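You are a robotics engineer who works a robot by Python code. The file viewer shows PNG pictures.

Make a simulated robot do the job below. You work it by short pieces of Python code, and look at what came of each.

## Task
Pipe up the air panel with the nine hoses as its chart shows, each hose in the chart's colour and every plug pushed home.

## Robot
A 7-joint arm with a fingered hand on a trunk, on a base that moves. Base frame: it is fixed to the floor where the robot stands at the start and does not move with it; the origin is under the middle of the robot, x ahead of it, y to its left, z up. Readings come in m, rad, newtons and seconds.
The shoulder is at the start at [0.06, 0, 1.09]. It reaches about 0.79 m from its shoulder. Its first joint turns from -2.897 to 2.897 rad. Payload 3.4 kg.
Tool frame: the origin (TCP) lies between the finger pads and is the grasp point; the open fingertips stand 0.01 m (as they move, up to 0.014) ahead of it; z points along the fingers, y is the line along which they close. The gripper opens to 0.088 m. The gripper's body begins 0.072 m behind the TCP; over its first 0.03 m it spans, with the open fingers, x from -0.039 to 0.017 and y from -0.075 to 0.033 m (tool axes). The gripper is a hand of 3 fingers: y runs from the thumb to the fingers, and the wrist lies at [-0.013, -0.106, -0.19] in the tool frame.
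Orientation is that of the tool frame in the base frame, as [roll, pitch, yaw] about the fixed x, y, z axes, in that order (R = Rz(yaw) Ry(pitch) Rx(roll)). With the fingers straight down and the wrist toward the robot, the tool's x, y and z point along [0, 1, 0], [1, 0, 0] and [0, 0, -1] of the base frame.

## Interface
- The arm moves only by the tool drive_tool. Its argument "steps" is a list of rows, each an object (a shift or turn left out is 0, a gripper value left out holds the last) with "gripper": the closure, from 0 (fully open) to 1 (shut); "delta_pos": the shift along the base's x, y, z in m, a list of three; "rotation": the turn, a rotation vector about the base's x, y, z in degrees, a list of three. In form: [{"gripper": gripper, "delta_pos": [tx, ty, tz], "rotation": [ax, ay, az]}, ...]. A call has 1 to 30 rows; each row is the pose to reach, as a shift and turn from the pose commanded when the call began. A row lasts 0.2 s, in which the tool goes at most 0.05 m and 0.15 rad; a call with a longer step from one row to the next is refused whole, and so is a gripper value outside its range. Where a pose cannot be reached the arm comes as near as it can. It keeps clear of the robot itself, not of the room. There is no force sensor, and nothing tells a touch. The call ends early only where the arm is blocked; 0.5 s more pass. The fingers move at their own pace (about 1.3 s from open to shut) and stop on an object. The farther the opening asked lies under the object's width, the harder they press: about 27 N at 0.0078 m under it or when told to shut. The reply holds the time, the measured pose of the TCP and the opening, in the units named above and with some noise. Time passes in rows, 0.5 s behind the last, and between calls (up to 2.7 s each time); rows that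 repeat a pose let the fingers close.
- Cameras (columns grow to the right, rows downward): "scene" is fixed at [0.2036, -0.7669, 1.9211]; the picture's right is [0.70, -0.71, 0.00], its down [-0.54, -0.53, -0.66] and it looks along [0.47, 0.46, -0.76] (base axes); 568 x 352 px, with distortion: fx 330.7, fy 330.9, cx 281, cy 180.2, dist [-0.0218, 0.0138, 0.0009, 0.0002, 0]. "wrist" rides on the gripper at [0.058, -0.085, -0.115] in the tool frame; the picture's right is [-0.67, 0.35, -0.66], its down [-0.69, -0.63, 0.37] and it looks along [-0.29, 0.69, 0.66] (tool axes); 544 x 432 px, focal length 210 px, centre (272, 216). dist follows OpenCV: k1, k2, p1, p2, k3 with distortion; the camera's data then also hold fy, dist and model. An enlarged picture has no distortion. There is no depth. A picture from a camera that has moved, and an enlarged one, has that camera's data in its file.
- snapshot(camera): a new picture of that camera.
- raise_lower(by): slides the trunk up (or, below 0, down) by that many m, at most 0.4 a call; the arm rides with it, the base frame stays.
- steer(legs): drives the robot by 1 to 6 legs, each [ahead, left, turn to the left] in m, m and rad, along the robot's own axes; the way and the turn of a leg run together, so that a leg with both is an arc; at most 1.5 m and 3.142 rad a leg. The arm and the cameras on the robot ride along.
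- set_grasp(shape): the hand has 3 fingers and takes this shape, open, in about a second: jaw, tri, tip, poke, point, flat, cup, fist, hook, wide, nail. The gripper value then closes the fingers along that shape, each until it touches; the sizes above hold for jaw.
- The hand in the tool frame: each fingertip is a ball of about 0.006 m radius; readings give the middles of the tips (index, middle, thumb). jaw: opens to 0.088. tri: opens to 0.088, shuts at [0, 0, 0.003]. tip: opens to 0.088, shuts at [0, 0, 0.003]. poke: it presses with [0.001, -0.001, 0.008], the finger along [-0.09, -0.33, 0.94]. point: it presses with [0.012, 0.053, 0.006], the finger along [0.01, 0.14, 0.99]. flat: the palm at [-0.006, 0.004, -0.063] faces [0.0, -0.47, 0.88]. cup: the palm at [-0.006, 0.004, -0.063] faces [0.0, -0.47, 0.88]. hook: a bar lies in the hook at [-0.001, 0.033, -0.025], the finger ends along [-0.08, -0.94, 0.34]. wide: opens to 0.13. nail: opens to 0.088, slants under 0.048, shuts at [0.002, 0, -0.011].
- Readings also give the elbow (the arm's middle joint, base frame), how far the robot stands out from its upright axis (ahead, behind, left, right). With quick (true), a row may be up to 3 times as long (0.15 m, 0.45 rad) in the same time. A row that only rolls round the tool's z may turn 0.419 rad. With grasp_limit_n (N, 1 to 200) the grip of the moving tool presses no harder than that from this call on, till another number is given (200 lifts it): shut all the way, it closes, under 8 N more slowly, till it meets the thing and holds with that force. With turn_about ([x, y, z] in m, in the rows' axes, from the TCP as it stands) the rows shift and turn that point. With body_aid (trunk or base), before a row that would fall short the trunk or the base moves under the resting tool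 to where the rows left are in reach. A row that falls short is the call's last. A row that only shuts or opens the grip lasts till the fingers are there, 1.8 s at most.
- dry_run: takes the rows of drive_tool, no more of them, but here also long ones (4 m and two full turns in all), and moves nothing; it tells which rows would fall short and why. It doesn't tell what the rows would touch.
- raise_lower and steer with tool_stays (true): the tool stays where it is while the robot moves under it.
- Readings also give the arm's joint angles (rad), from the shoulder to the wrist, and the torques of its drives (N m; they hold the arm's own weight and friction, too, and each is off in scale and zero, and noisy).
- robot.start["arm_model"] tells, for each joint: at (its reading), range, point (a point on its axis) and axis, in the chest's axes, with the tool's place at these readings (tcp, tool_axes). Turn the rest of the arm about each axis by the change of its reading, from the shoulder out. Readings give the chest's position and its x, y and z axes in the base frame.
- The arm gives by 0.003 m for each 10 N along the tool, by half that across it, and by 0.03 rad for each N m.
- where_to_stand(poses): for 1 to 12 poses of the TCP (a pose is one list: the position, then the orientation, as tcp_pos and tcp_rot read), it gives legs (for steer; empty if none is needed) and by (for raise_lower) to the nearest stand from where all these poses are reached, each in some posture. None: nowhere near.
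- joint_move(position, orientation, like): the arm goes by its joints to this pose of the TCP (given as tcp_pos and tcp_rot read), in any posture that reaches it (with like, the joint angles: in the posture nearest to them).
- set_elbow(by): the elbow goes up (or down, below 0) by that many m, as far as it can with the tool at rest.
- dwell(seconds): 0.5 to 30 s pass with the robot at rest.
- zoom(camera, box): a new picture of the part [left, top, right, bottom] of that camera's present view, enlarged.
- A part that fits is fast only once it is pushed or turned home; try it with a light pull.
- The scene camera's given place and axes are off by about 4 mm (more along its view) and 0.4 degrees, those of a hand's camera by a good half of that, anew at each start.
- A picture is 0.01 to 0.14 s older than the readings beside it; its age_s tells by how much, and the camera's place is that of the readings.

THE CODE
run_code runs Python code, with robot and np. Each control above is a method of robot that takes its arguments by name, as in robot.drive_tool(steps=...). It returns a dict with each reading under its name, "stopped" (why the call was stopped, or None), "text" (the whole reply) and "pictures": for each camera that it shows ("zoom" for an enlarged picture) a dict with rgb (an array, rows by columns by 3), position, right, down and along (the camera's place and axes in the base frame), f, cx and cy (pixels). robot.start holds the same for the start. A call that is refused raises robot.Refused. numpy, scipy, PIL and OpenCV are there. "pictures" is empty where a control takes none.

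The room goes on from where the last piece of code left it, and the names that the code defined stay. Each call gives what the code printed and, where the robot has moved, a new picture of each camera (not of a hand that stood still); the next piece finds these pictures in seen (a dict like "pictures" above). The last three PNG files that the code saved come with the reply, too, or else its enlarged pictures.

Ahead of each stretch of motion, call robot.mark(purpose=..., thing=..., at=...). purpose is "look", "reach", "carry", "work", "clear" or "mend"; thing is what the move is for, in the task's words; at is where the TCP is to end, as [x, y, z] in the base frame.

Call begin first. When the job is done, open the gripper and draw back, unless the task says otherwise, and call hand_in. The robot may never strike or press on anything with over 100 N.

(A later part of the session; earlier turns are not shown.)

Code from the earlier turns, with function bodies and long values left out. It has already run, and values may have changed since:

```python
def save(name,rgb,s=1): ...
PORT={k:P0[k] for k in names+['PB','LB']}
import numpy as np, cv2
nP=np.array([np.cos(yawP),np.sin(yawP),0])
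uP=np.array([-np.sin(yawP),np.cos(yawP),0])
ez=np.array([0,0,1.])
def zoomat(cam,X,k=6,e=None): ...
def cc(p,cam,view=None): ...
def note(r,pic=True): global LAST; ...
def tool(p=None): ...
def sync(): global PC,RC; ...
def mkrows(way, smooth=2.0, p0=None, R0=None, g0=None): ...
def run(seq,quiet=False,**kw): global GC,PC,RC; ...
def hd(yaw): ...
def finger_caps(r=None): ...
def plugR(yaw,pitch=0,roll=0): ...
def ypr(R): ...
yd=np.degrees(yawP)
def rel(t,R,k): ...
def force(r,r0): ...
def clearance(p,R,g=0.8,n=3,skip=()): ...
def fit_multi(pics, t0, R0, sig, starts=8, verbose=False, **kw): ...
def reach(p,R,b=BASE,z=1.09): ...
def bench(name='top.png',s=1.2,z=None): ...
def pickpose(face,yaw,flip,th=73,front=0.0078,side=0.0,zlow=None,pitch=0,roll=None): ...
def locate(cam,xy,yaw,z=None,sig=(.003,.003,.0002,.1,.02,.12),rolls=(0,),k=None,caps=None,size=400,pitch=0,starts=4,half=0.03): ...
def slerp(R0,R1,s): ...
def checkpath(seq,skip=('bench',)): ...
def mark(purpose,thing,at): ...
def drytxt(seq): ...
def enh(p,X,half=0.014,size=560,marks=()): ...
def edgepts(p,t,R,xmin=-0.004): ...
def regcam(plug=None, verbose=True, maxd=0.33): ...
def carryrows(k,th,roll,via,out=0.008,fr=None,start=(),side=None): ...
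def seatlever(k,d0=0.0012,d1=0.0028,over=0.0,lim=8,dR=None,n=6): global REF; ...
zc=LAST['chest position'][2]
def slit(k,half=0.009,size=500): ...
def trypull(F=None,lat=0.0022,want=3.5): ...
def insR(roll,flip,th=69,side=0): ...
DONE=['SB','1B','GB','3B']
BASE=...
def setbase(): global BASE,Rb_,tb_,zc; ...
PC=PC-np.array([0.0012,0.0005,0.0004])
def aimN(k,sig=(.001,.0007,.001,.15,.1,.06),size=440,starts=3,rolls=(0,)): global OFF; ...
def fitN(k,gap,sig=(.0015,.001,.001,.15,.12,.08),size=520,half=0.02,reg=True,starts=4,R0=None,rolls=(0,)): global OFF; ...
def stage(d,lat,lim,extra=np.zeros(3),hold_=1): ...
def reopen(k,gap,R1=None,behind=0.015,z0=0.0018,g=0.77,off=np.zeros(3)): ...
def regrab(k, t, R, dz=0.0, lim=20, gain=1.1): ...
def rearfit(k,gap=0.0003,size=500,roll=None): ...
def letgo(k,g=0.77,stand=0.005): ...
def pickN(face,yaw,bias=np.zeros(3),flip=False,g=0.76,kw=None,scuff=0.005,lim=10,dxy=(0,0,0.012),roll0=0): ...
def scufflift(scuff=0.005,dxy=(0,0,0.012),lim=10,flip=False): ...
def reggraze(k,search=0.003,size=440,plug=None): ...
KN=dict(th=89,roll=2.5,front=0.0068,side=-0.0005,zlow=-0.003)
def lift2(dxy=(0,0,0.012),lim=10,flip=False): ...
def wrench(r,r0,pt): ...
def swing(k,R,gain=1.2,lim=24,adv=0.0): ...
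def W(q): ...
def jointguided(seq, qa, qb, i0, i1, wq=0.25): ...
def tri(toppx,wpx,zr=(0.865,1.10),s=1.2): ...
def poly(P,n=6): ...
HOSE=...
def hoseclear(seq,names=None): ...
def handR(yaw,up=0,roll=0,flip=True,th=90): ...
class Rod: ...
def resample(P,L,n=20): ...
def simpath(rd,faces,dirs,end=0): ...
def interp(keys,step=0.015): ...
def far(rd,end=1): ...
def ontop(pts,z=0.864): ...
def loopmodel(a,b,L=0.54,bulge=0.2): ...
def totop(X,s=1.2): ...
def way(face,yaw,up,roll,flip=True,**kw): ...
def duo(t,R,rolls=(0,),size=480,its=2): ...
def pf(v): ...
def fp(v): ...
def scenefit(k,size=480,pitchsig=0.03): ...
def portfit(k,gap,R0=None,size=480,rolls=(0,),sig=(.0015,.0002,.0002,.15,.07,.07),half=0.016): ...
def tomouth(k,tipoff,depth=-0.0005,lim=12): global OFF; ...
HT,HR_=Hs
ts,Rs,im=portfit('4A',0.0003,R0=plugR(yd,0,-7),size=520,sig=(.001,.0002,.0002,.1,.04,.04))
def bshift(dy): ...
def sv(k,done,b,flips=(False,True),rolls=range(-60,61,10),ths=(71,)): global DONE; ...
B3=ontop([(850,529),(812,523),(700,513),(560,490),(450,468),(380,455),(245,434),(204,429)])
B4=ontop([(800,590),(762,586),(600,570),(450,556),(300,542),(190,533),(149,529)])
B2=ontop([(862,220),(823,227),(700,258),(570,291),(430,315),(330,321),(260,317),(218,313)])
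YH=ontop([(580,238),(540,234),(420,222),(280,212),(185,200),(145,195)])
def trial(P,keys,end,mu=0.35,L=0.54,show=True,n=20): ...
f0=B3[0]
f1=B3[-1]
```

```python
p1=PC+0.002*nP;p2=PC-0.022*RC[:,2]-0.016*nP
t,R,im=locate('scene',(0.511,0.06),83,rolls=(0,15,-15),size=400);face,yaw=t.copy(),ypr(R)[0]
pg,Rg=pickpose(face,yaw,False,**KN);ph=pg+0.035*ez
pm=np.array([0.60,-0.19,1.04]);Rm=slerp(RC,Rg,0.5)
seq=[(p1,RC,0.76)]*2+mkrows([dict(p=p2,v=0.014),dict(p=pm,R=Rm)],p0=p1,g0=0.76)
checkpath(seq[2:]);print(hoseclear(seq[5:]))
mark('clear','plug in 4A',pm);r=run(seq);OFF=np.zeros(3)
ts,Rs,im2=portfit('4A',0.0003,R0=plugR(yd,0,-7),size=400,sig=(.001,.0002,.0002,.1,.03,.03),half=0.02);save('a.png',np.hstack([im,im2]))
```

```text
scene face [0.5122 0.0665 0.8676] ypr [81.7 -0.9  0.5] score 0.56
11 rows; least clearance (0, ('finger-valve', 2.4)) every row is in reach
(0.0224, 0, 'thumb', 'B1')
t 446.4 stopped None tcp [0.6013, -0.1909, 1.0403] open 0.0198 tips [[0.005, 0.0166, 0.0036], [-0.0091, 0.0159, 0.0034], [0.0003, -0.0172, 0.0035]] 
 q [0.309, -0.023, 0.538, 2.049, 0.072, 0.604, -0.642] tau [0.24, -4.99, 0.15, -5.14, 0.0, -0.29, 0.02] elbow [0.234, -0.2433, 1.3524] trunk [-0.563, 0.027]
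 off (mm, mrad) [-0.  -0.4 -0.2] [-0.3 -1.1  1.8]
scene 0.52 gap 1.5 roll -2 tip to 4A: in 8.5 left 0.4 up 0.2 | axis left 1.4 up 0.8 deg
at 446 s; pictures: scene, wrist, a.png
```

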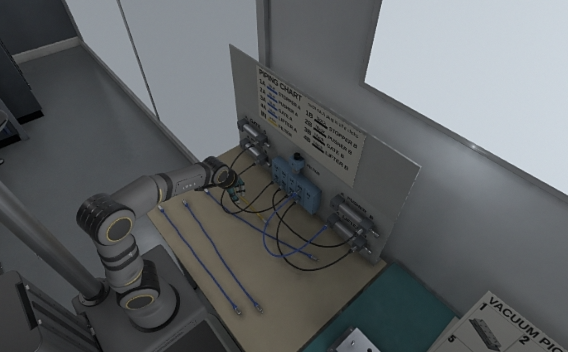

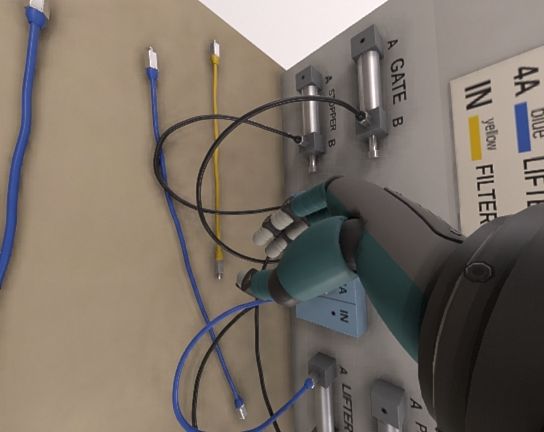

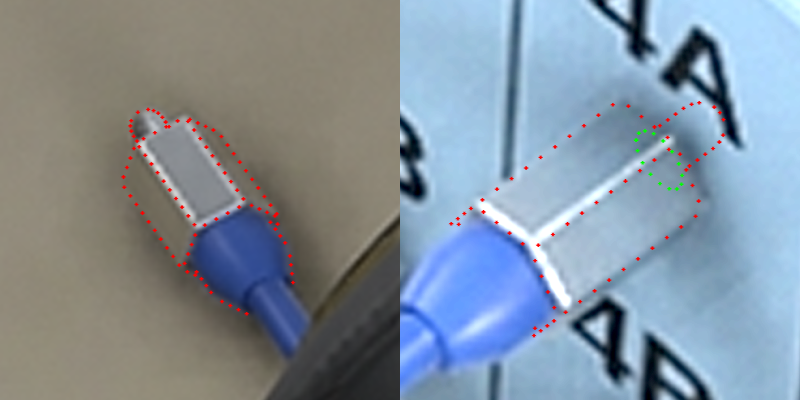

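```python
ims=[]
for k in ('4A','4B','3B','2B','LA','LB'):
    best=None
    ps=cc(zoomat('scene',PORT[k],6),'scene')
    for g0 in (0.0,0.0012):
        ts,Rs,ss=fit_multi([ps],PORT[k]-g0*nP,plugR(yd,0,0),(.0006,.0001,.0001,.15,.03,.03),starts=3,xmin=[-1],N=300,piv=0.0,rolls=np.radians((0,15,30,45)),mask=lambda P:P[:,0]<0.0001)
        print(k,'%.2f gap %.1f roll %.0f'%(ss,(PORT[k]-ts)@nP*1e3,ypr(Rs)[2]),end=' ');rel(ts,Rs,k)
        if best is None or ss>best[0]: best=(ss,ts,Rs)
    Rs=best[2];ims.append(enh(ps,PORT[k]-0.012*nP,0.022,420,marks=[(edgepts(ps,PORT[k],Rs,-1)[::2],(255,0,0))]))
save('a.png',np.vstack([np.hstack(ims[:3]),np.hstack(ims[3:])]))
```

```text
4A 0.51 gap 1.2 roll -2 tip to 4A: in 8.8 left 0.3 up 0.3 | axis left 1.1 up 1.5 deg
4A 0.52 gap 1.4 roll -2 tip to 4A: in 8.6 left 0.4 up 0.2 | axis left 1.5 up 0.9 deg
4B 0.50 gap 0.0 roll 40 tip to 4B: in 10.0 left 0.3 up 0.4 | axis left 1.9 up 2.5 deg
4B 0.50 gap 0.3 roll 39 tip to 4B: in 9.7 left 0.4 up 0.3 | axis left 2.4 up 1.7 deg
3B 0.59 gap 0.3 roll -3 tip to 3B: in 9.7 left 0.1 up 0.4 | axis left 1.0 up 2.4 deg
3B 0.58 gap 0.7 roll -3 tip to 3B: in 9.3 left 0.2 up 0.2 | axis left 1.6 up 1.2 deg
2B 0.50 gap -0.4 roll 34 tip to 2B: in 10.3 left 0.7 up 0.3 | axis left 4.0 up 2.1 deg
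2B 0.49 gap -0.0 roll 34 tip to 2B: in 10.0 left 0.8 up 0.2 | axis left 4.6 up 1.2 deg
LA 0.46 gap -0.3 roll 35 tip to LA: in 10.2 left 0.3 up 0.2 | axis left 1.6 up 0.9 deg
LA 0.46 gap 0.1 roll 35 tip to LA: in 9.9 left 0.4 up 0.0 | axis left 2.2 up 0.0 deg
LB 0.64 gap 0.1 roll 39 tip to LB: in 9.9 left 0.0 up 0.1 | axis left -0.2 up 0.3 deg
LB 0.64 gap 0.5 roll 39 tip to LB: in 9.5 left 0.1 up -0.1 | axis left 0.1 up -0.7 deg
at 446 s; pictures: a.png
```

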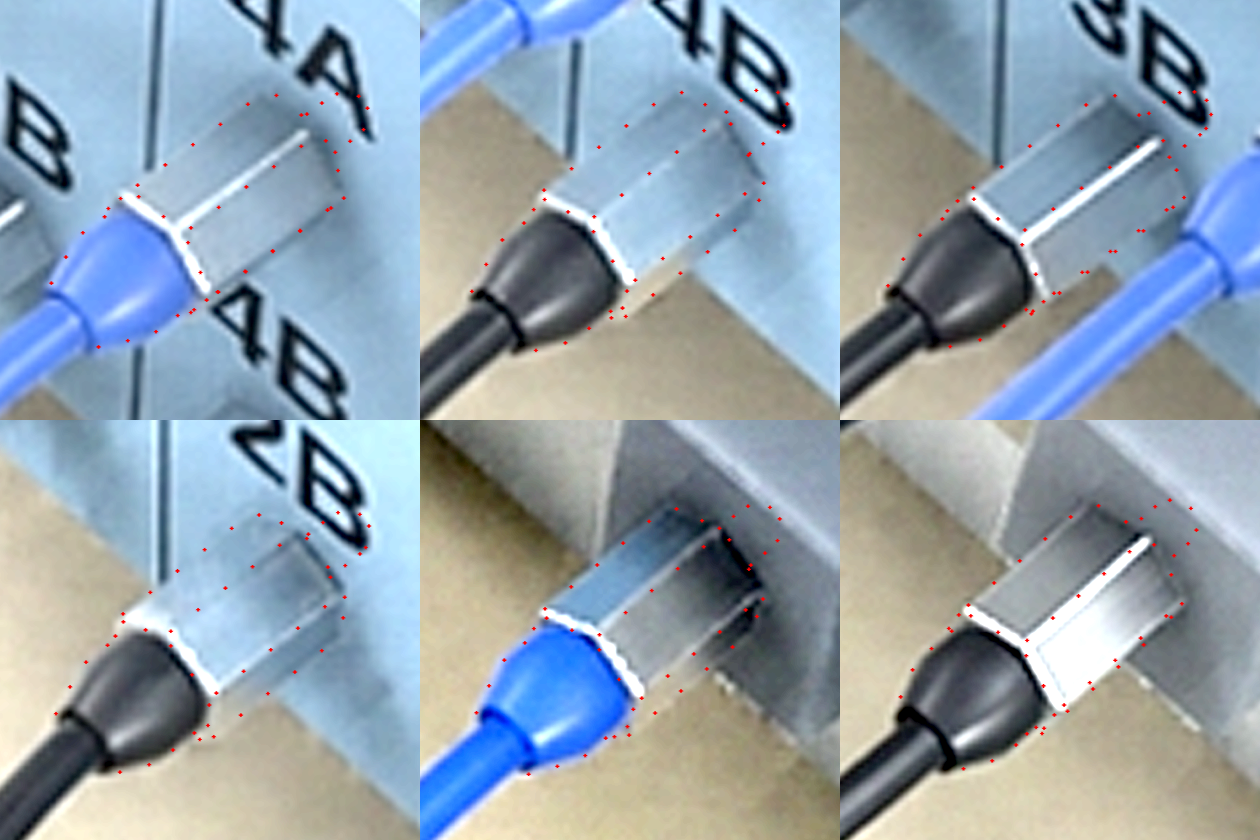

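```python
mark('reach','blue hose plug for 2A',pg)
r=robot.steer(legs=[[0,0.125,0]]);note(r);setbase();print(r['stopped'],BASE,zc,r['tcp_pos'],PC)
sync();print(PC,tool()[0],(np.array(BASE[:2])-PORT['3A'][:2])@uP[:2],(np.array(BASE[:2])-PORT['3A'][:2])@nP[:2])
seq=mkrows([dict(p=ph+np.array([0.02,-0.02,0.04]),R=slerp(RC,Rg,0.85)),dict(p=ph,R=Rg,v=0.022)]);checkpath(seq);print(hoseclear(seq),reach(pg,Rg,BASE,zc),drytxt(seq+[(pg,Rg,0.76)]))
```

```text
None (0.157, -0.1182, -0.08902112326470266) 1.09 [0.6125, -0.0652, 1.0406] [ 0.6  -0.19  1.04]
[ 0.612  -0.064   1.0409] [ 0.612  -0.064   1.0409] 0.06616700651067033 -0.6581360455966997
10 rows; least clearance (0, ('finger-hoseGB', 112.6)) every row is in reach
(0.0479, 1, 'finger', 'K3') 0.2644719829707795 every row is in reach
at 448 s; pictures: scene, wrist
```

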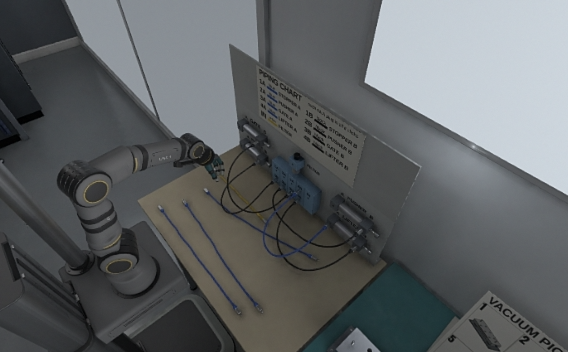

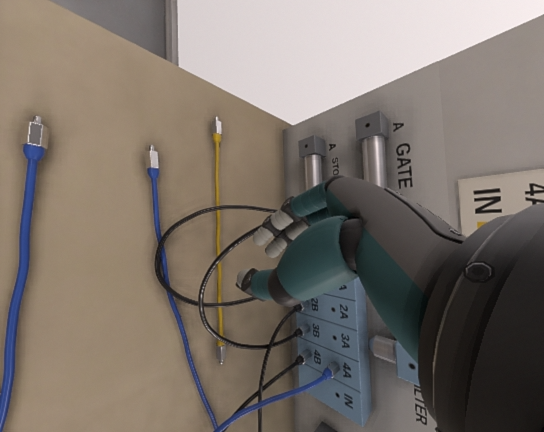

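```python
def hoverlook(face,yaw,roll=0,flip=False):
    t2,R2,im=locate('wrist',(face-0.01*hd(yaw))[:2],yaw,sig=(.002,.002,.0002,.08,.01,.08),caps=finger_caps(),size=520,half=0.025,rolls=(roll,))
    tp,Rt=tool();b=tp-PC;print('bias',(b*1e3).round(1),'face diff',((t2-face)*1e3).round(1));b[2]=0
    return t2,ypr(R2)[0],ypr(R2)[2],b,im
r=run(seq)
t2,y2,r2,bias,im=hoverlook(face,yaw);save('a.png',im)
```

```text
t 450.4 stopped None tcp [0.5128, 0.0534, 0.9028] open 0.0198 tips [[0.005, 0.0166, 0.0036], [-0.0091, 0.0159, 0.0034], [0.0003, -0.0172, 0.0035]] 
 q [0.183, 0.258, 1.018, 2.445, -1.471, 0.642, 2.115] tau [-0.09, -4.3, 0.99, -3.12, -0.28, 0.2, 0.04] elbow [0.3059, -0.1183, 1.3341] trunk [-0.563, 0.027]
 off (mm, mrad) [ 0.4 -2.6 -0.5] [-4.2  0.4  2.7]
wrist face [0.5119 0.0655 0.8676] ypr [81.5 -0.   2.3] score 0.50
bias [ 0.4 -2.6 -0.5] face diff [-0.3 -1.  -0. ]
at 450 s; pictures: scene, wrist, a.png
```

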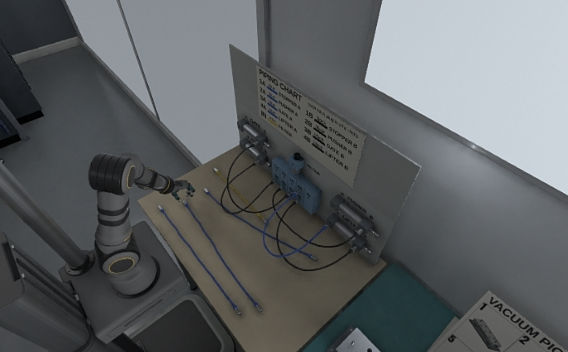

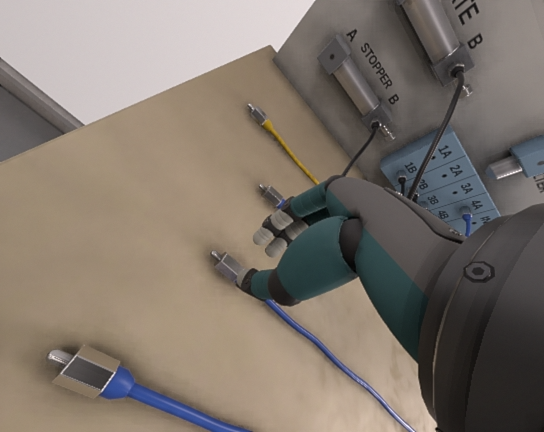

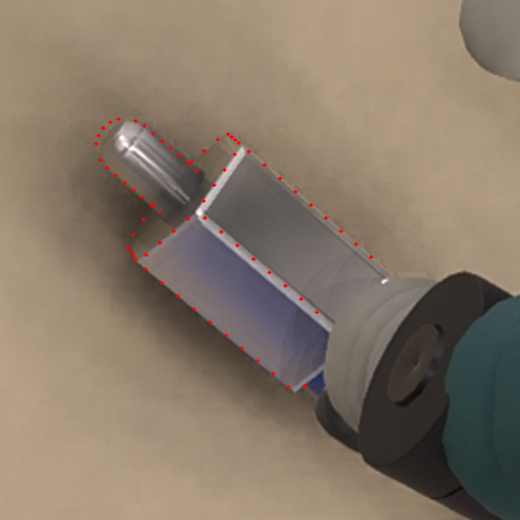

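```python
bias=bias*0.8
t,R,im0=pickN(t2,y2,bias=bias,kw=dict(KN,front=0.0074));save('a.png',im0);print(LAST['fingertips'])
```

```text
off (mm, mrad) [ 0.8 -1.1  1.5] [-3.2 -5.6 -3.2]
open 0.0099
score 0.51 [0.5141 0.066  0.868 ] [78.8  1.6 -7.5]
in hand: face [12.2  0.1  2.2] pinch [-1.8 -0.5  1.6] tilt 87.7 side 2.6
tips on plug [[-6.8, -11.1, -1.1], [-21.4, -11.7, -2.2], [-12.2, 10.7, -1.5]]
depth 1.7 flats off by -20
[[0.0048, 0.0109, 0.0026], [-0.0098, 0.0109, 0.003], [0.0004, -0.0111, 0.0036]]
at 453 s; pictures: scene, wrist, a.png
```

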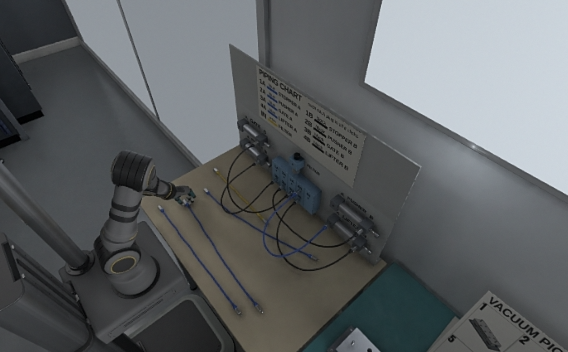

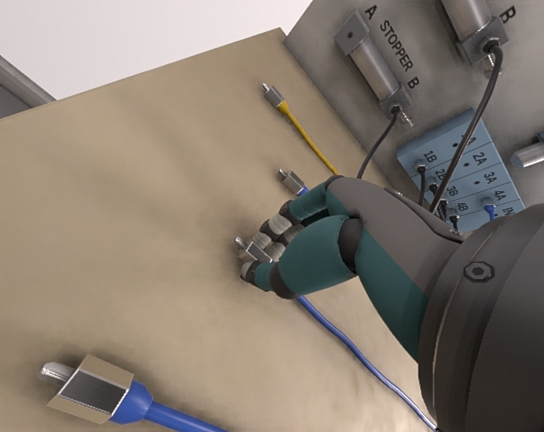

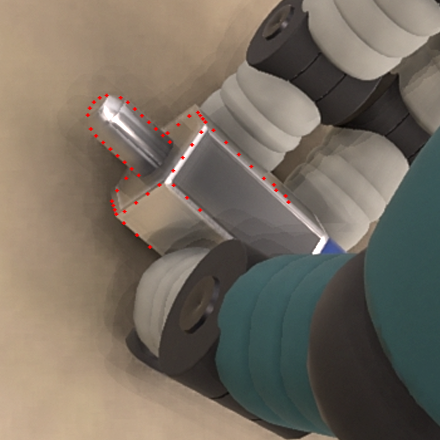

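```python
mark('carry','blue hose plug to 2A',PORT['2A']-0.014*nP)
t,R,im=lift2(dxy=(0.003,0.0,0.012));save('a.png',im)
```

```text
off (mm, mrad) [-0.  -1.6  0.3] [-4.7  1.4 -1.9]
open 0.0084 [[0.0059, 0.0108, 0.0042], [-0.0098, 0.0109, 0.003], [0.0004, -0.0111, 0.0036]]
score 0.54 [0.5161 0.0657 0.8898] [79.8 -1.1 -7.5]
in hand: face [12.4 -0.1  2.1] pinch [-1.6 -0.4  2.2] tilt 90.5 side 1.5
tips on plug [[-6.0, -10.6, -2.0], [-21.7, -11.2, -0.7], [-12.1, 11.1, -0.4]]
depth 2.7 flats off by -20
at 455 s; pictures: scene, wrist, a.png
```

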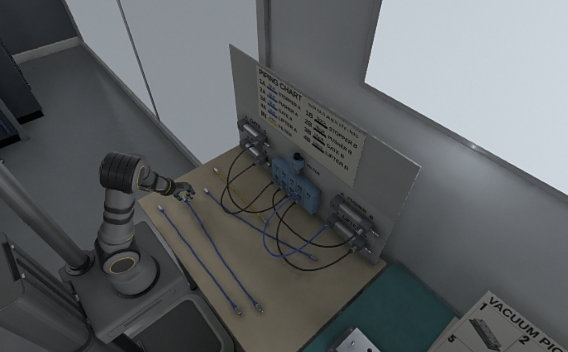

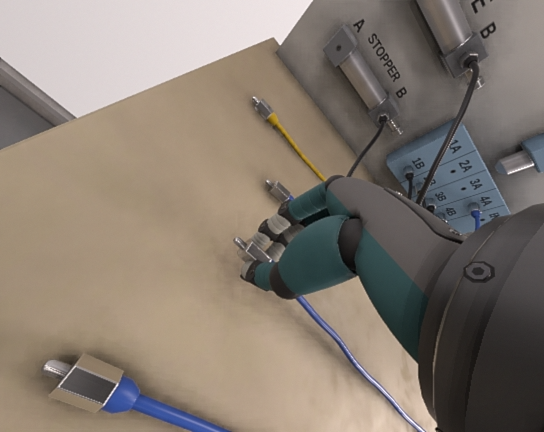

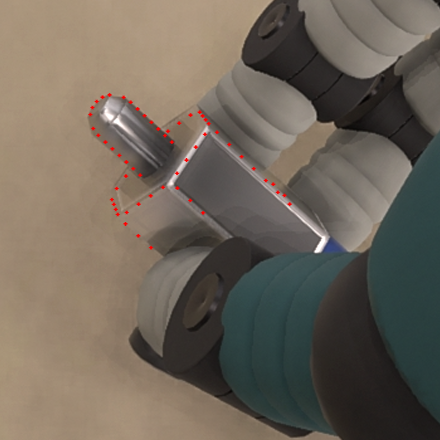

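```python
def simseq(rd,seq,end,step=1):
    F=[p+Rr@HT for p,Rr,g in seq[::step]];D=[(Rr@HR_)[:,0] for p,Rr,g in seq[::step]];FF=[];DD=[];f0=rd.X[0 if end==0 else -1];d0=D[0]
    for f,d in zip(F,D):
        n=max(1,int(np.ceil(np.linalg.norm(f-f0)/0.02)))
        for s in np.linspace(0,1,n+1)[1:]: FF.append(f0+(f-f0)*s);x=d0+(d-d0)*s;DD.append(x/np.linalg.norm(x))
        f0,d0=f,d
    simpath(rd,FF,DD,end);print('far end',far(rd,1-end));return rd
seq=carryrows('2A',73,15,[np.array([0.545,-0.02,0.98]),np.array([0.66,-0.17,1.015])],fr=(0.35,0.85));checkpath(seq);print(hoseclear(seq))
rd=Rod(resample(B3,0.545)[0],0.545,0.14,0.6,0.35);simseq(rd,seq,1);print(rd.X.round(3)[::2].tolist())
```

```text
at home [('finger-valve', 1.0), ('thumb-valve', 7.6), ('cam-plate', 12.8)] reach 0.529
18 rows; least clearance (17, ('finger-valve', 18.5)) every row is in reach
(0.0338, 14, 'finger', 'B1')
far end ([0.415, -0.496, 0.867], -116)
[[0.415, -0.496, 0.867], [0.44, -0.443, 0.866], [0.468, -0.394, 0.864], [0.501, -0.347, 0.864], [0.537, -0.303, 0.866], [0.578, -0.264, 0.876], [0.621, -0.231, 0.895], [0.665, -0.206, 0.92], [0.713, -0.192, 0.948], [0.765, -0.191, 0.972]]
at 455 s; pictures: scene, wrist
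```

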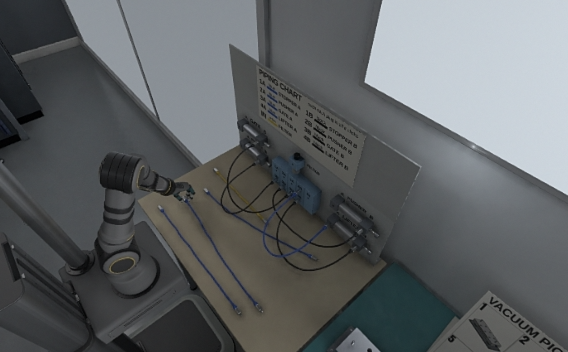

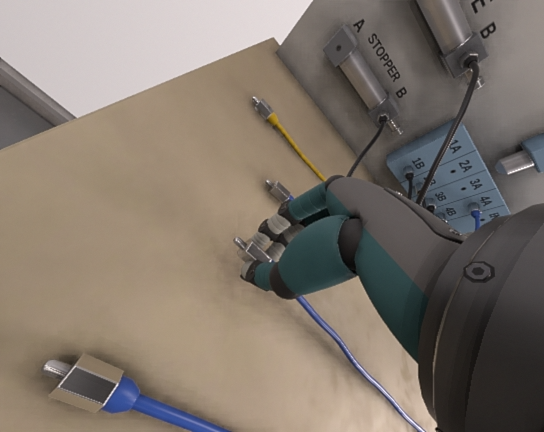

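```python
seq=carryrows('2A',75,15,[np.array([0.545,-0.02,0.98]),np.array([0.66,-0.17,1.015])],fr=(0.35,0.85))
if 'every row' in drytxt(seq):
    r=run(seq+[seq[-1]],grasp_limit_n=18);REF=LAST
    t,R,im=aimN('2A',rolls=(0,-12,-24));e=OFF.copy();im2=slit('4A',0.012,440);save('a.png',np.hstack([im,im2]))
```

```text
at home [('finger-valve', 0.7), ('thumb-valve', 7.2), ('cam-plate', 7.6)] reach 0.536
t 458.7 stopped None tcp [0.7813, -0.1968, 0.98] open 0.007 tips [[0.0061, 0.01, 0.0029], [-0.0098, 0.0109, 0.003], [-0.0011, -0.0099, 0.0027]] 
 q [0.291, 0.829, 0.602, 1.176, -0.925, 1.189, 2.112] tau [-0.17, -12.59, 2.13, -4.92, -0.39, -0.18, -0.02] elbow [0.4209, -0.1848, 1.2454] trunk [-0.563, 0.027]
 off (mm, mrad) [ 1.1 -1.2 -0.5] [ 2.9 -0.6  4.3]
reg [('F', 0.78)] res 0.0 hand shift (in,left,up) [-0.9  0.  -0.1]
score 0.63 roll -6 slide 0.0
in hand: face [11.9 -1.4  2.4] pinch [-1.9  0.7  3.3] tilt 93.6 side -8.6
tip to 2A: in -8.5 left 2.0 up 1.5 | axis left 5.2 up 20.5 deg
tips on plug [[-7.5, -10.1, -2.4], [-23.3, -8.9, -1.2], [-11.6, 10.0, 2.9]]
depth 3.2 flats off by -11
cam standoff 7.3
at 459 s; pictures: scene, wrist, a.png
```

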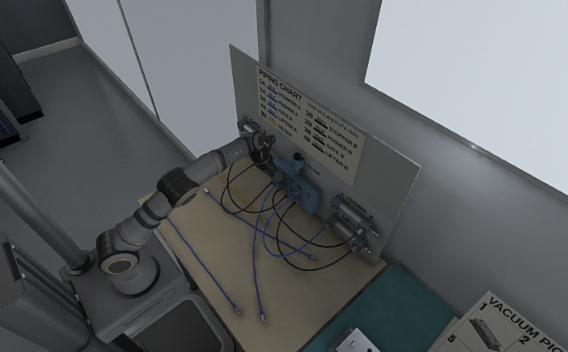

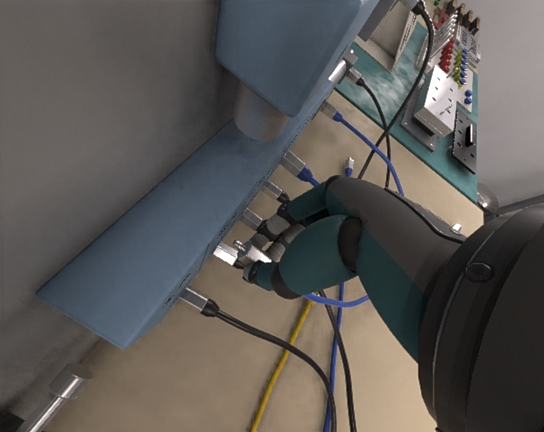

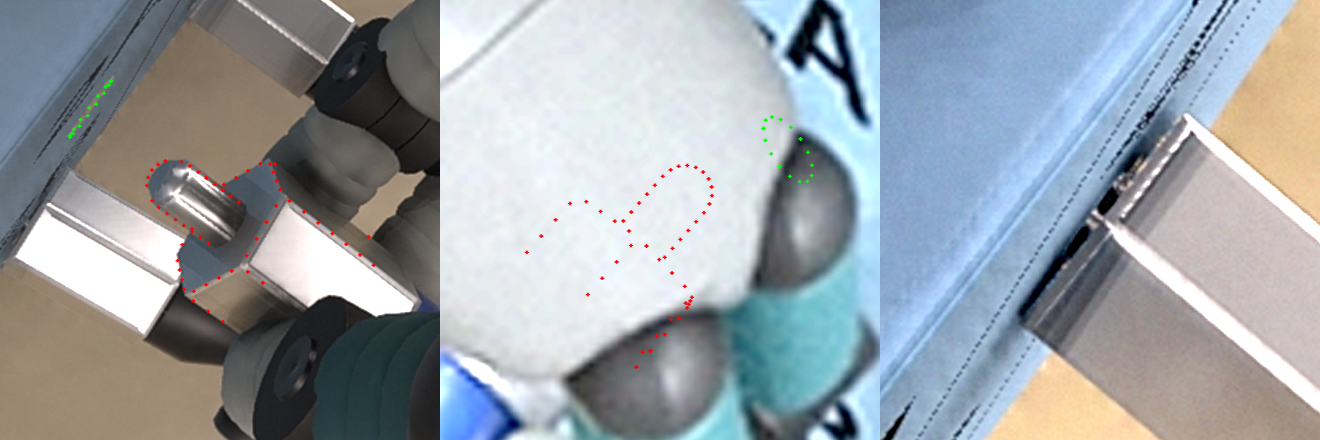

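```python
ims=[slit(k,0.007,420) for k in ('4A','4B','3B','2B','1B')]
e2,im=reggraze('2A',size=420,plug=(t,R));ims.append(im)
save('a.png',np.vstack([np.hstack(ims[:3]),np.hstack(ims[3:])]))
```

```text
cam standoff 7.3
cam standoff 7.3
cam standoff 7.3
cam standoff 7.3
cam standoff 7.3
2A rim 0.44 shift [-1.1  0.3 -0.1]
at 459 s; pictures: a.png
```

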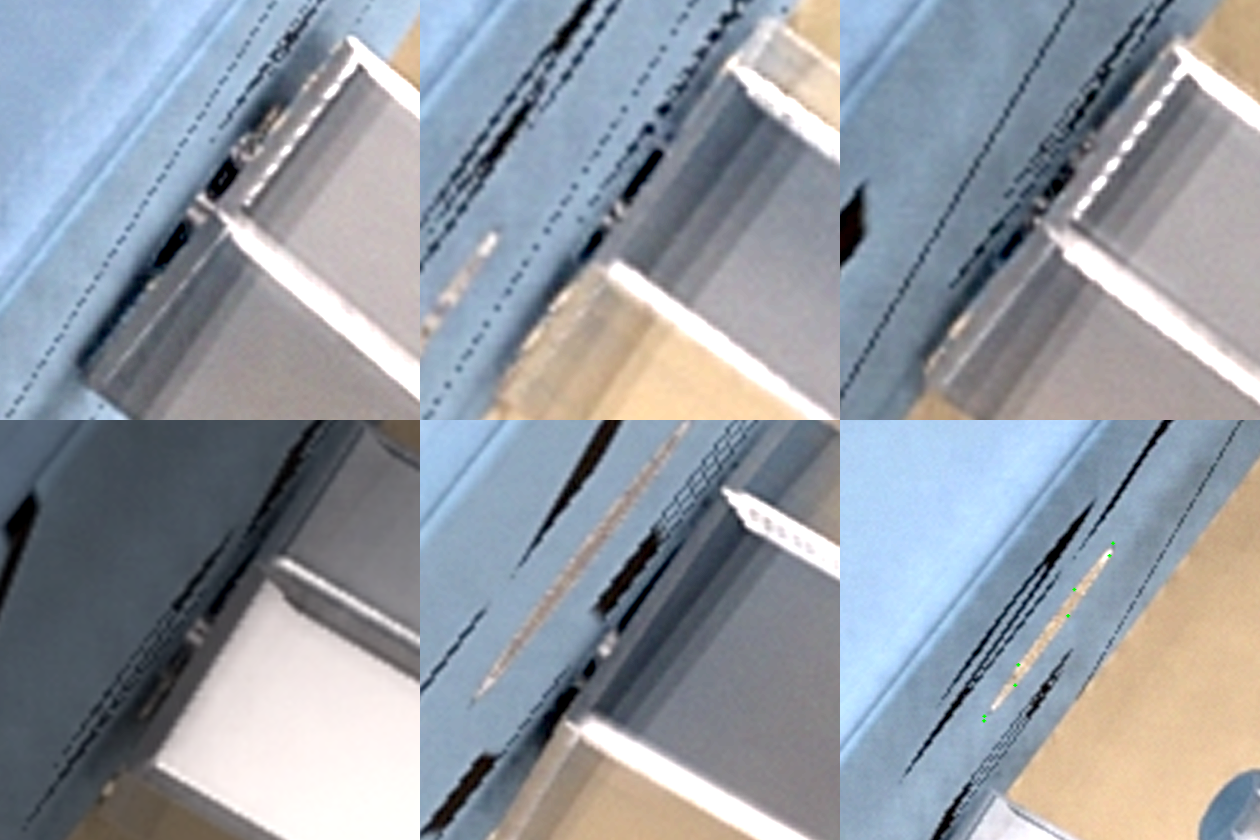

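```python
OFF=(e+e2)/2
mark('work','blue plug into 2A',PORT['2A']-0.012*nP)
r=seatlever('2A',d0=0.0005,d1=0.0013,over=2.0,lim=8);print(force(LAST,REF),LAST['fingertips'])
t,R,im=fitN('2A',0.0065,reg=False,rolls=(0,-10,10));save('a.png',np.hstack([im,slit('2A',0.012,520)]))
```

```text
t 460.8 stopped None tcp [0.7924, -0.198, 0.984] open 0.0066 tips [[0.0061, 0.0107, 0.0037], [-0.0093, 0.0113, 0.0032], [-0.0015, -0.0114, 0.0031]] 
 q [0.264, 0.873, 0.593, 1.079, -0.922, 1.227, 2.072] tau [-1.19, -15.26, 3.44, -6.46, -0.52, -1.13, 0.1] elbow [0.4269, -0.1793, 1.2358] trunk [-0.563, 0.027]
 off (mm, mrad) [-0.8 -3.7 -1.7] [-0.5  4.5  0.7]
[3.2 1.8 3.9] [[0.0061, 0.0107, 0.0037], [-0.0093, 0.0113, 0.0032], [-0.0015, -0.0114, 0.0031]]
score 0.62 gap 6.6 roll -9 tip to 2A: in 3.4 left -2.0 up 0.5 | axis left 1.1 up 3.6 deg
in hand: face [12.  -0.1  5.6] pinch [-1.7 -0.   2.8] tilt 78.5 side -0.5
tips on plug [[-6.3, -10.6, -2.1], [-21.5, -10.4, -4.7], [-13.6, 11.1, 2.7]]
depth 3.1 flats off by -6
cam standoff -3.8
at 461 s; pictures: scene, wrist, a.png
```

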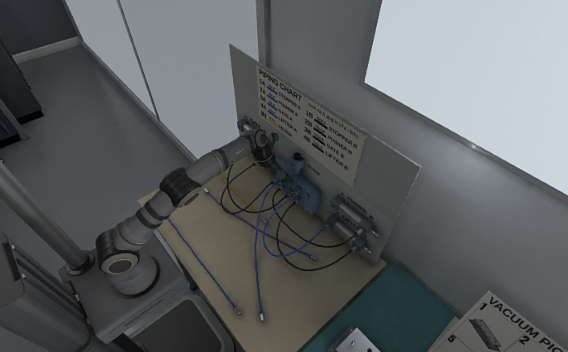

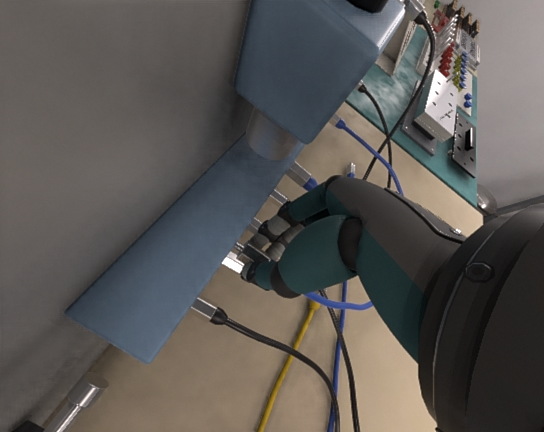

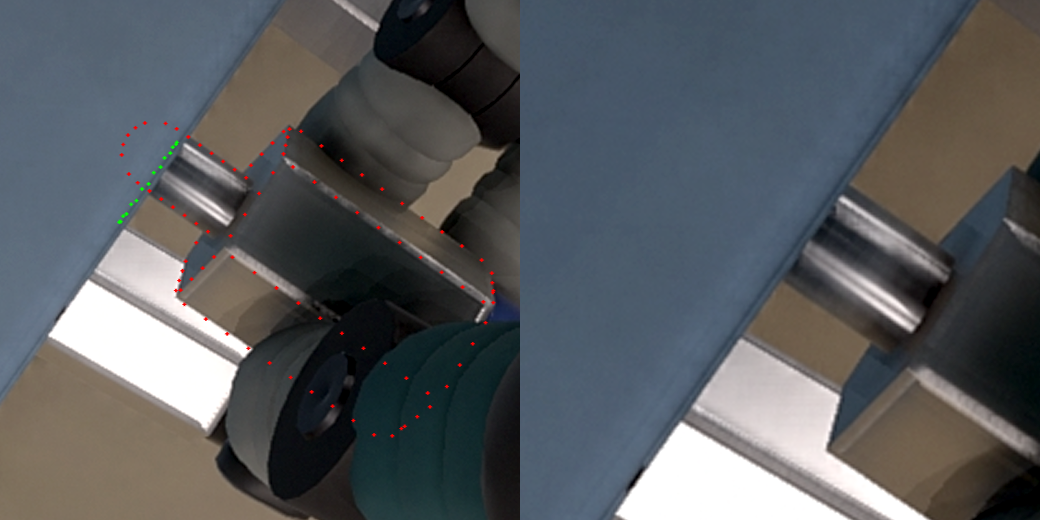

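```python
r=stage(0.0065,0.0016,22,extra=pf([0,0.0003,0.0006]))
t,R,im=fitN('2A',0.004,reg=False,R0=plugR(yd,0,-10));save('a.png',np.hstack([im,slit('2A',0.012,520)]))
```

```text
off (mm, mrad) [-3.7 -4.4 -2.7] [ 0.1  8.6 -2.5]
force [9.5 6.2 5.6] [[0.008, 0.0098, 0.0033], [-0.0089, 0.0103, 0.0018], [-0.0012, -0.0094, 0.0032]]
score 0.67 gap 4.3 roll -9 tip to 2A: in 5.7 left -1.0 up -1.7 | axis left 2.1 up 0.5 deg
in hand: face [10.3  0.3  6.7] pinch [-3.2  0.5  3.2] tilt 75.4 side -0.9
tips on plug [[-3.3, -9.9, 0.2], [-20.0, -9.3, -2.6], [-11.9, 9.4, 3.0]]
depth 4.0 flats off by -6
cam standoff -8.1
at 462 s; pictures: scene, wrist, a.png
```

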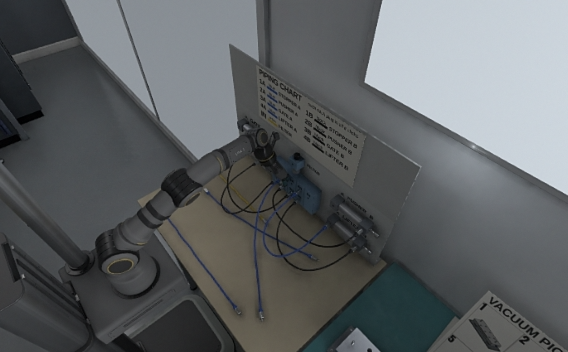

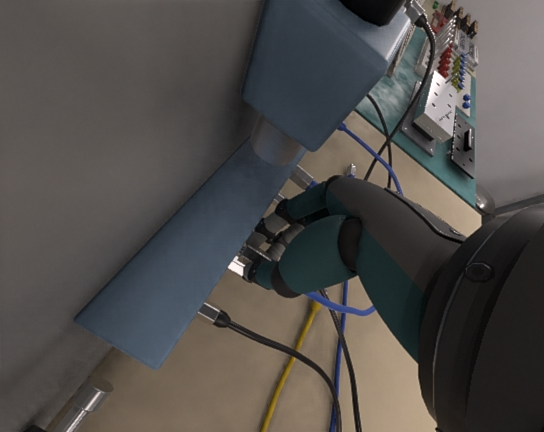

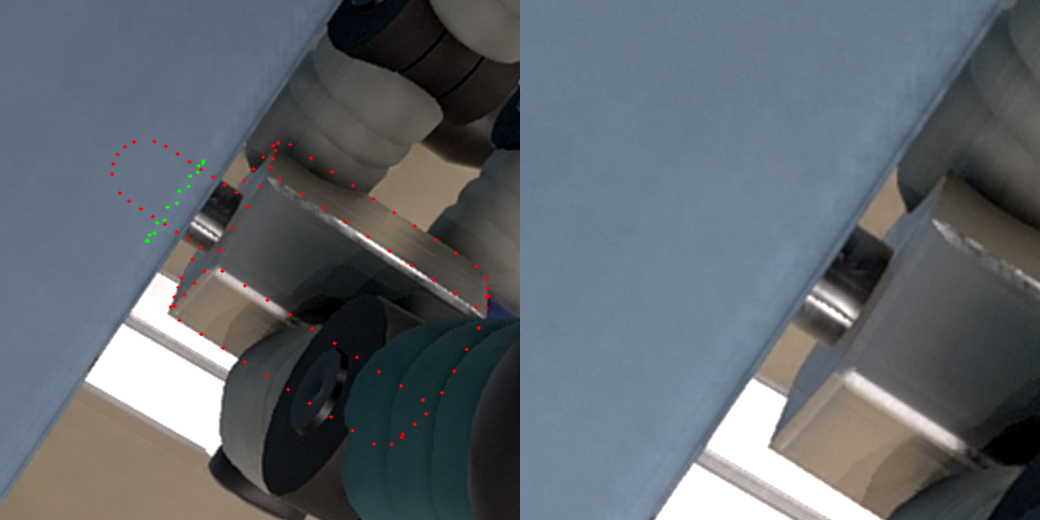

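```python
r=stage(0.0085,0.0016,200)
im=rearfit('2A',0.001,size=560,roll=-9);e=regcam();save('a.png',im)
```

```text
off (mm, mrad) [-4.7 -4.3 -0.7] [-1.5  9.7 -4.9]
force [14.8  6.7  3.1] [[0.0041, 0.0111, 0.0043], [-0.0113, 0.011, 0.0033], [-0.0057, -0.0097, 0.002]]
standoff -15.9 score 0.80 gap 1.4 roll -13 tip to 2A: in 8.6 left -0.4 up 0.1 | axis left 2.0 up -1.0 deg
tips on plug [[-2.1, -9.8, -1.8], [-17.2, -8.7, -4.9], [-11.9, 10.5, 3.1]]
reg [] res 0.0 hand shift (in,left,up) [0. 0. 0.]
at 463 s; pictures: scene, wrist, a.png
```

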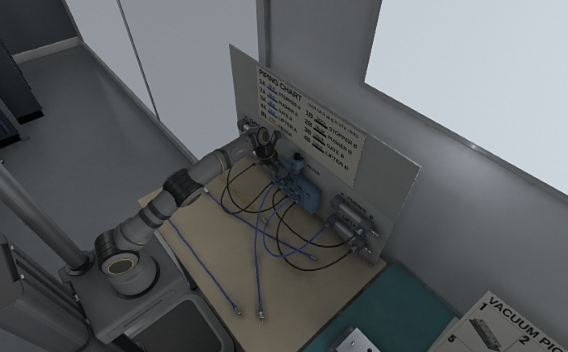

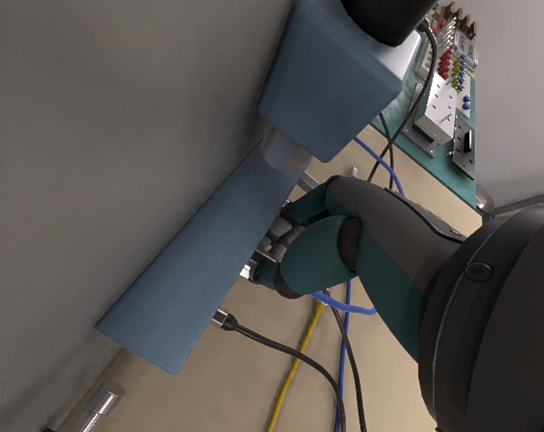

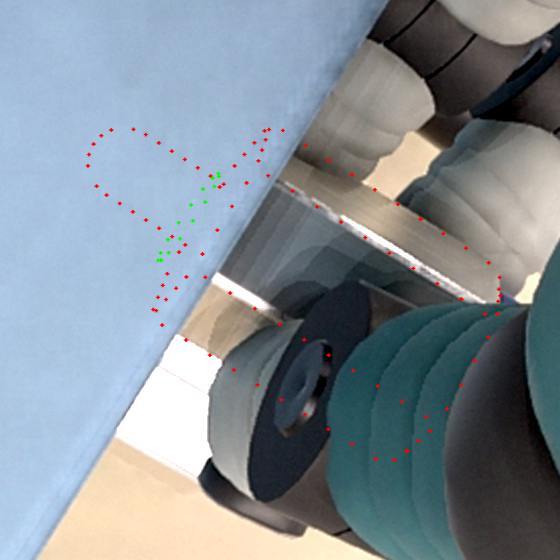

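```python
BIAS=np.array([0.0002,-0.0013,-0.0006])
mark('work','blue plug into 2A',PORT['2A']-0.014*nP)
r=reopen('2A',0.0018,behind=0.0145,z0=0.0028,g=0.78);REF=LAST
t,R,im=fitN('2A',0.0018,reg=False,R0=plugR(yd,0,-12),sig=(.001,.001,.001,.1,.05,.05));save('a.png',np.hstack([im,slit('2A',0.012,520)]))
```

```text
shift [-8.6  2.2 -1.2]
 off (mm, mrad) [-0.  -2.2 -1.8] [0.7 0.2 1.7]
score 0.64 gap 1.7 roll -12 tip to 2A: in 8.3 left -1.4 up -0.7 | axis left -0.3 up 0.5 deg
in hand: face [14.4  1.2  6.2] pinch [0.8 0.8 2.7] tilt 75.6 side 1.7
tips on plug [[-9.6, -15.0, -3.7], [-22.7, -15.8, -7.2], [-16.2, 16.8, 5.1]]
depth 2.5 flats off by -3
cam standoff -5.6
at 465 s; pictures: scene, wrist, a.png
```

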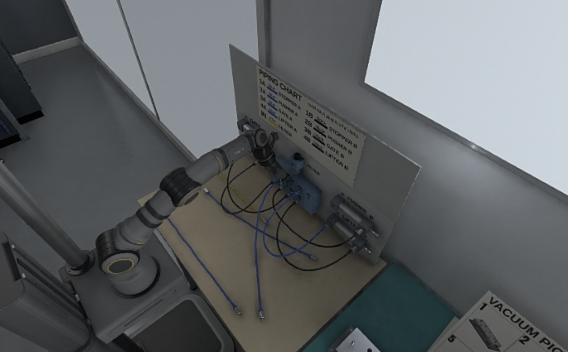

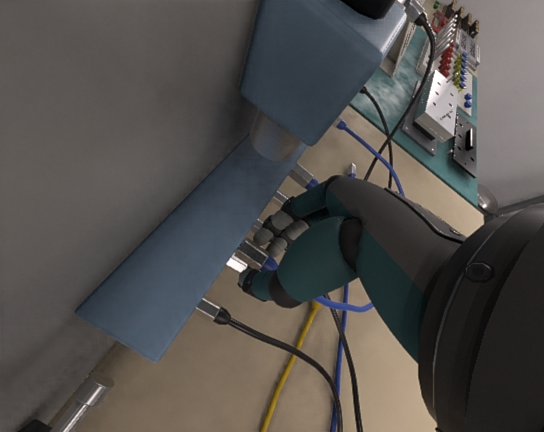

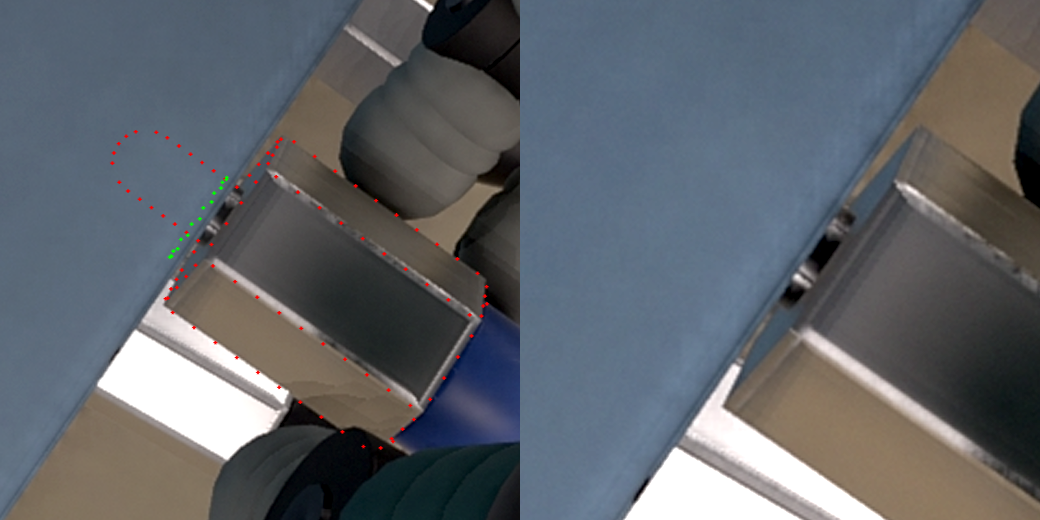

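```python
r=run([(PC+pf([0,-0.0006,0]),RC,1.0)]*2,grasp_limit_n=200,quiet=True);print(force(r,REF),r['fingertips'])
r=stage(0.0105,0.003,200)
im=rearfit('2A',0.0003,size=560,roll=-12);save('a.png',im)
```

```text
off (mm, mrad) [ 0.1 -2.  -1.6] [0.4 0.8 1.9]
[1.1 0.7 0.6] [[0.0051, 0.0104, 0.0029], [-0.0082, 0.0101, 0.0028], [-0.0005, -0.01, 0.0014]]
 off (mm, mrad) [-6.9 -4.3 -0.9] [-2.6  9.  -5.8]
force [17.7  4.8  2.5] [[0.0053, 0.0119, 0.003], [-0.0105, 0.0099, 0.0032], [-0.0025, -0.009, 0.001]]
standoff -11.0 score 0.61 gap -0.8 roll -13 tip to 2A: in 10.8 left -0.9 up 0.1 | axis left 0.8 up -1.5 deg
tips on plug [[-8.2, -11.4, -1.9], [-23.3, -8.5, -5.9], [-16.5, 8.7, 3.2]]
at 467 s; pictures: scene, wrist, a.png
```

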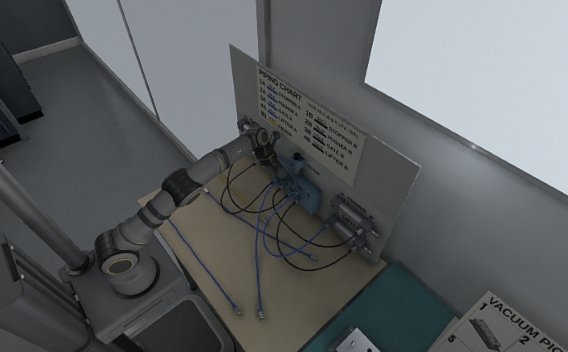

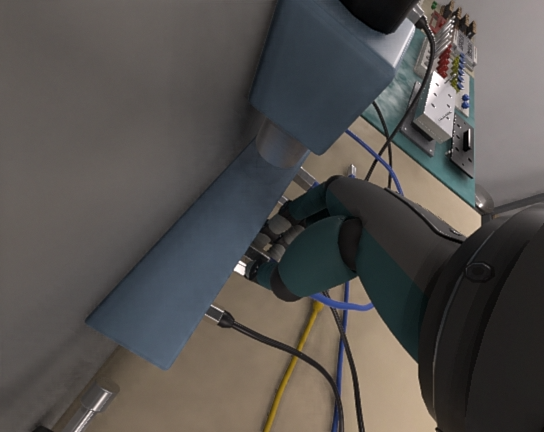

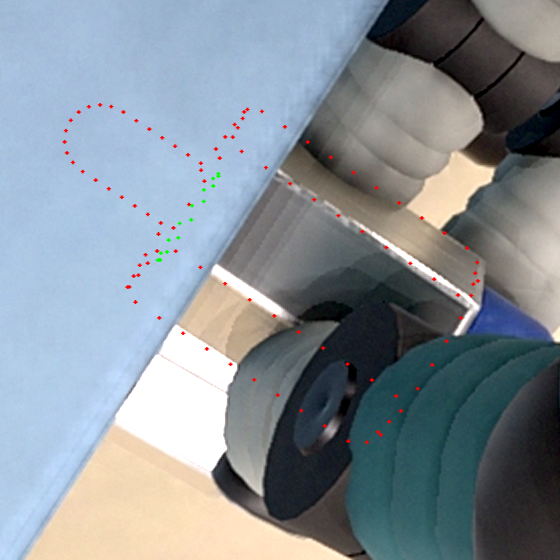

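```python
r=trypull(lat=0.003,want=5.5)
r=letgo('2A');OFF=np.zeros(3)
save('a.png',np.hstack([slit('2A',0.008,500),slit('4A',0.008,500)]));bench()
```

```text
off (mm, mrad) [ 2.3 -2.2 -1.7] [-0.6  0.   1.7]
pull [-2.2  0.8  0.1]
 off (mm, mrad) [ 1.5 -1.7 -1.4] [ 0.4 -0.5  1.7]
cam standoff 5.9
cam standoff 5.9
at 470 s; pictures: scene, wrist, a.png, top.png
```

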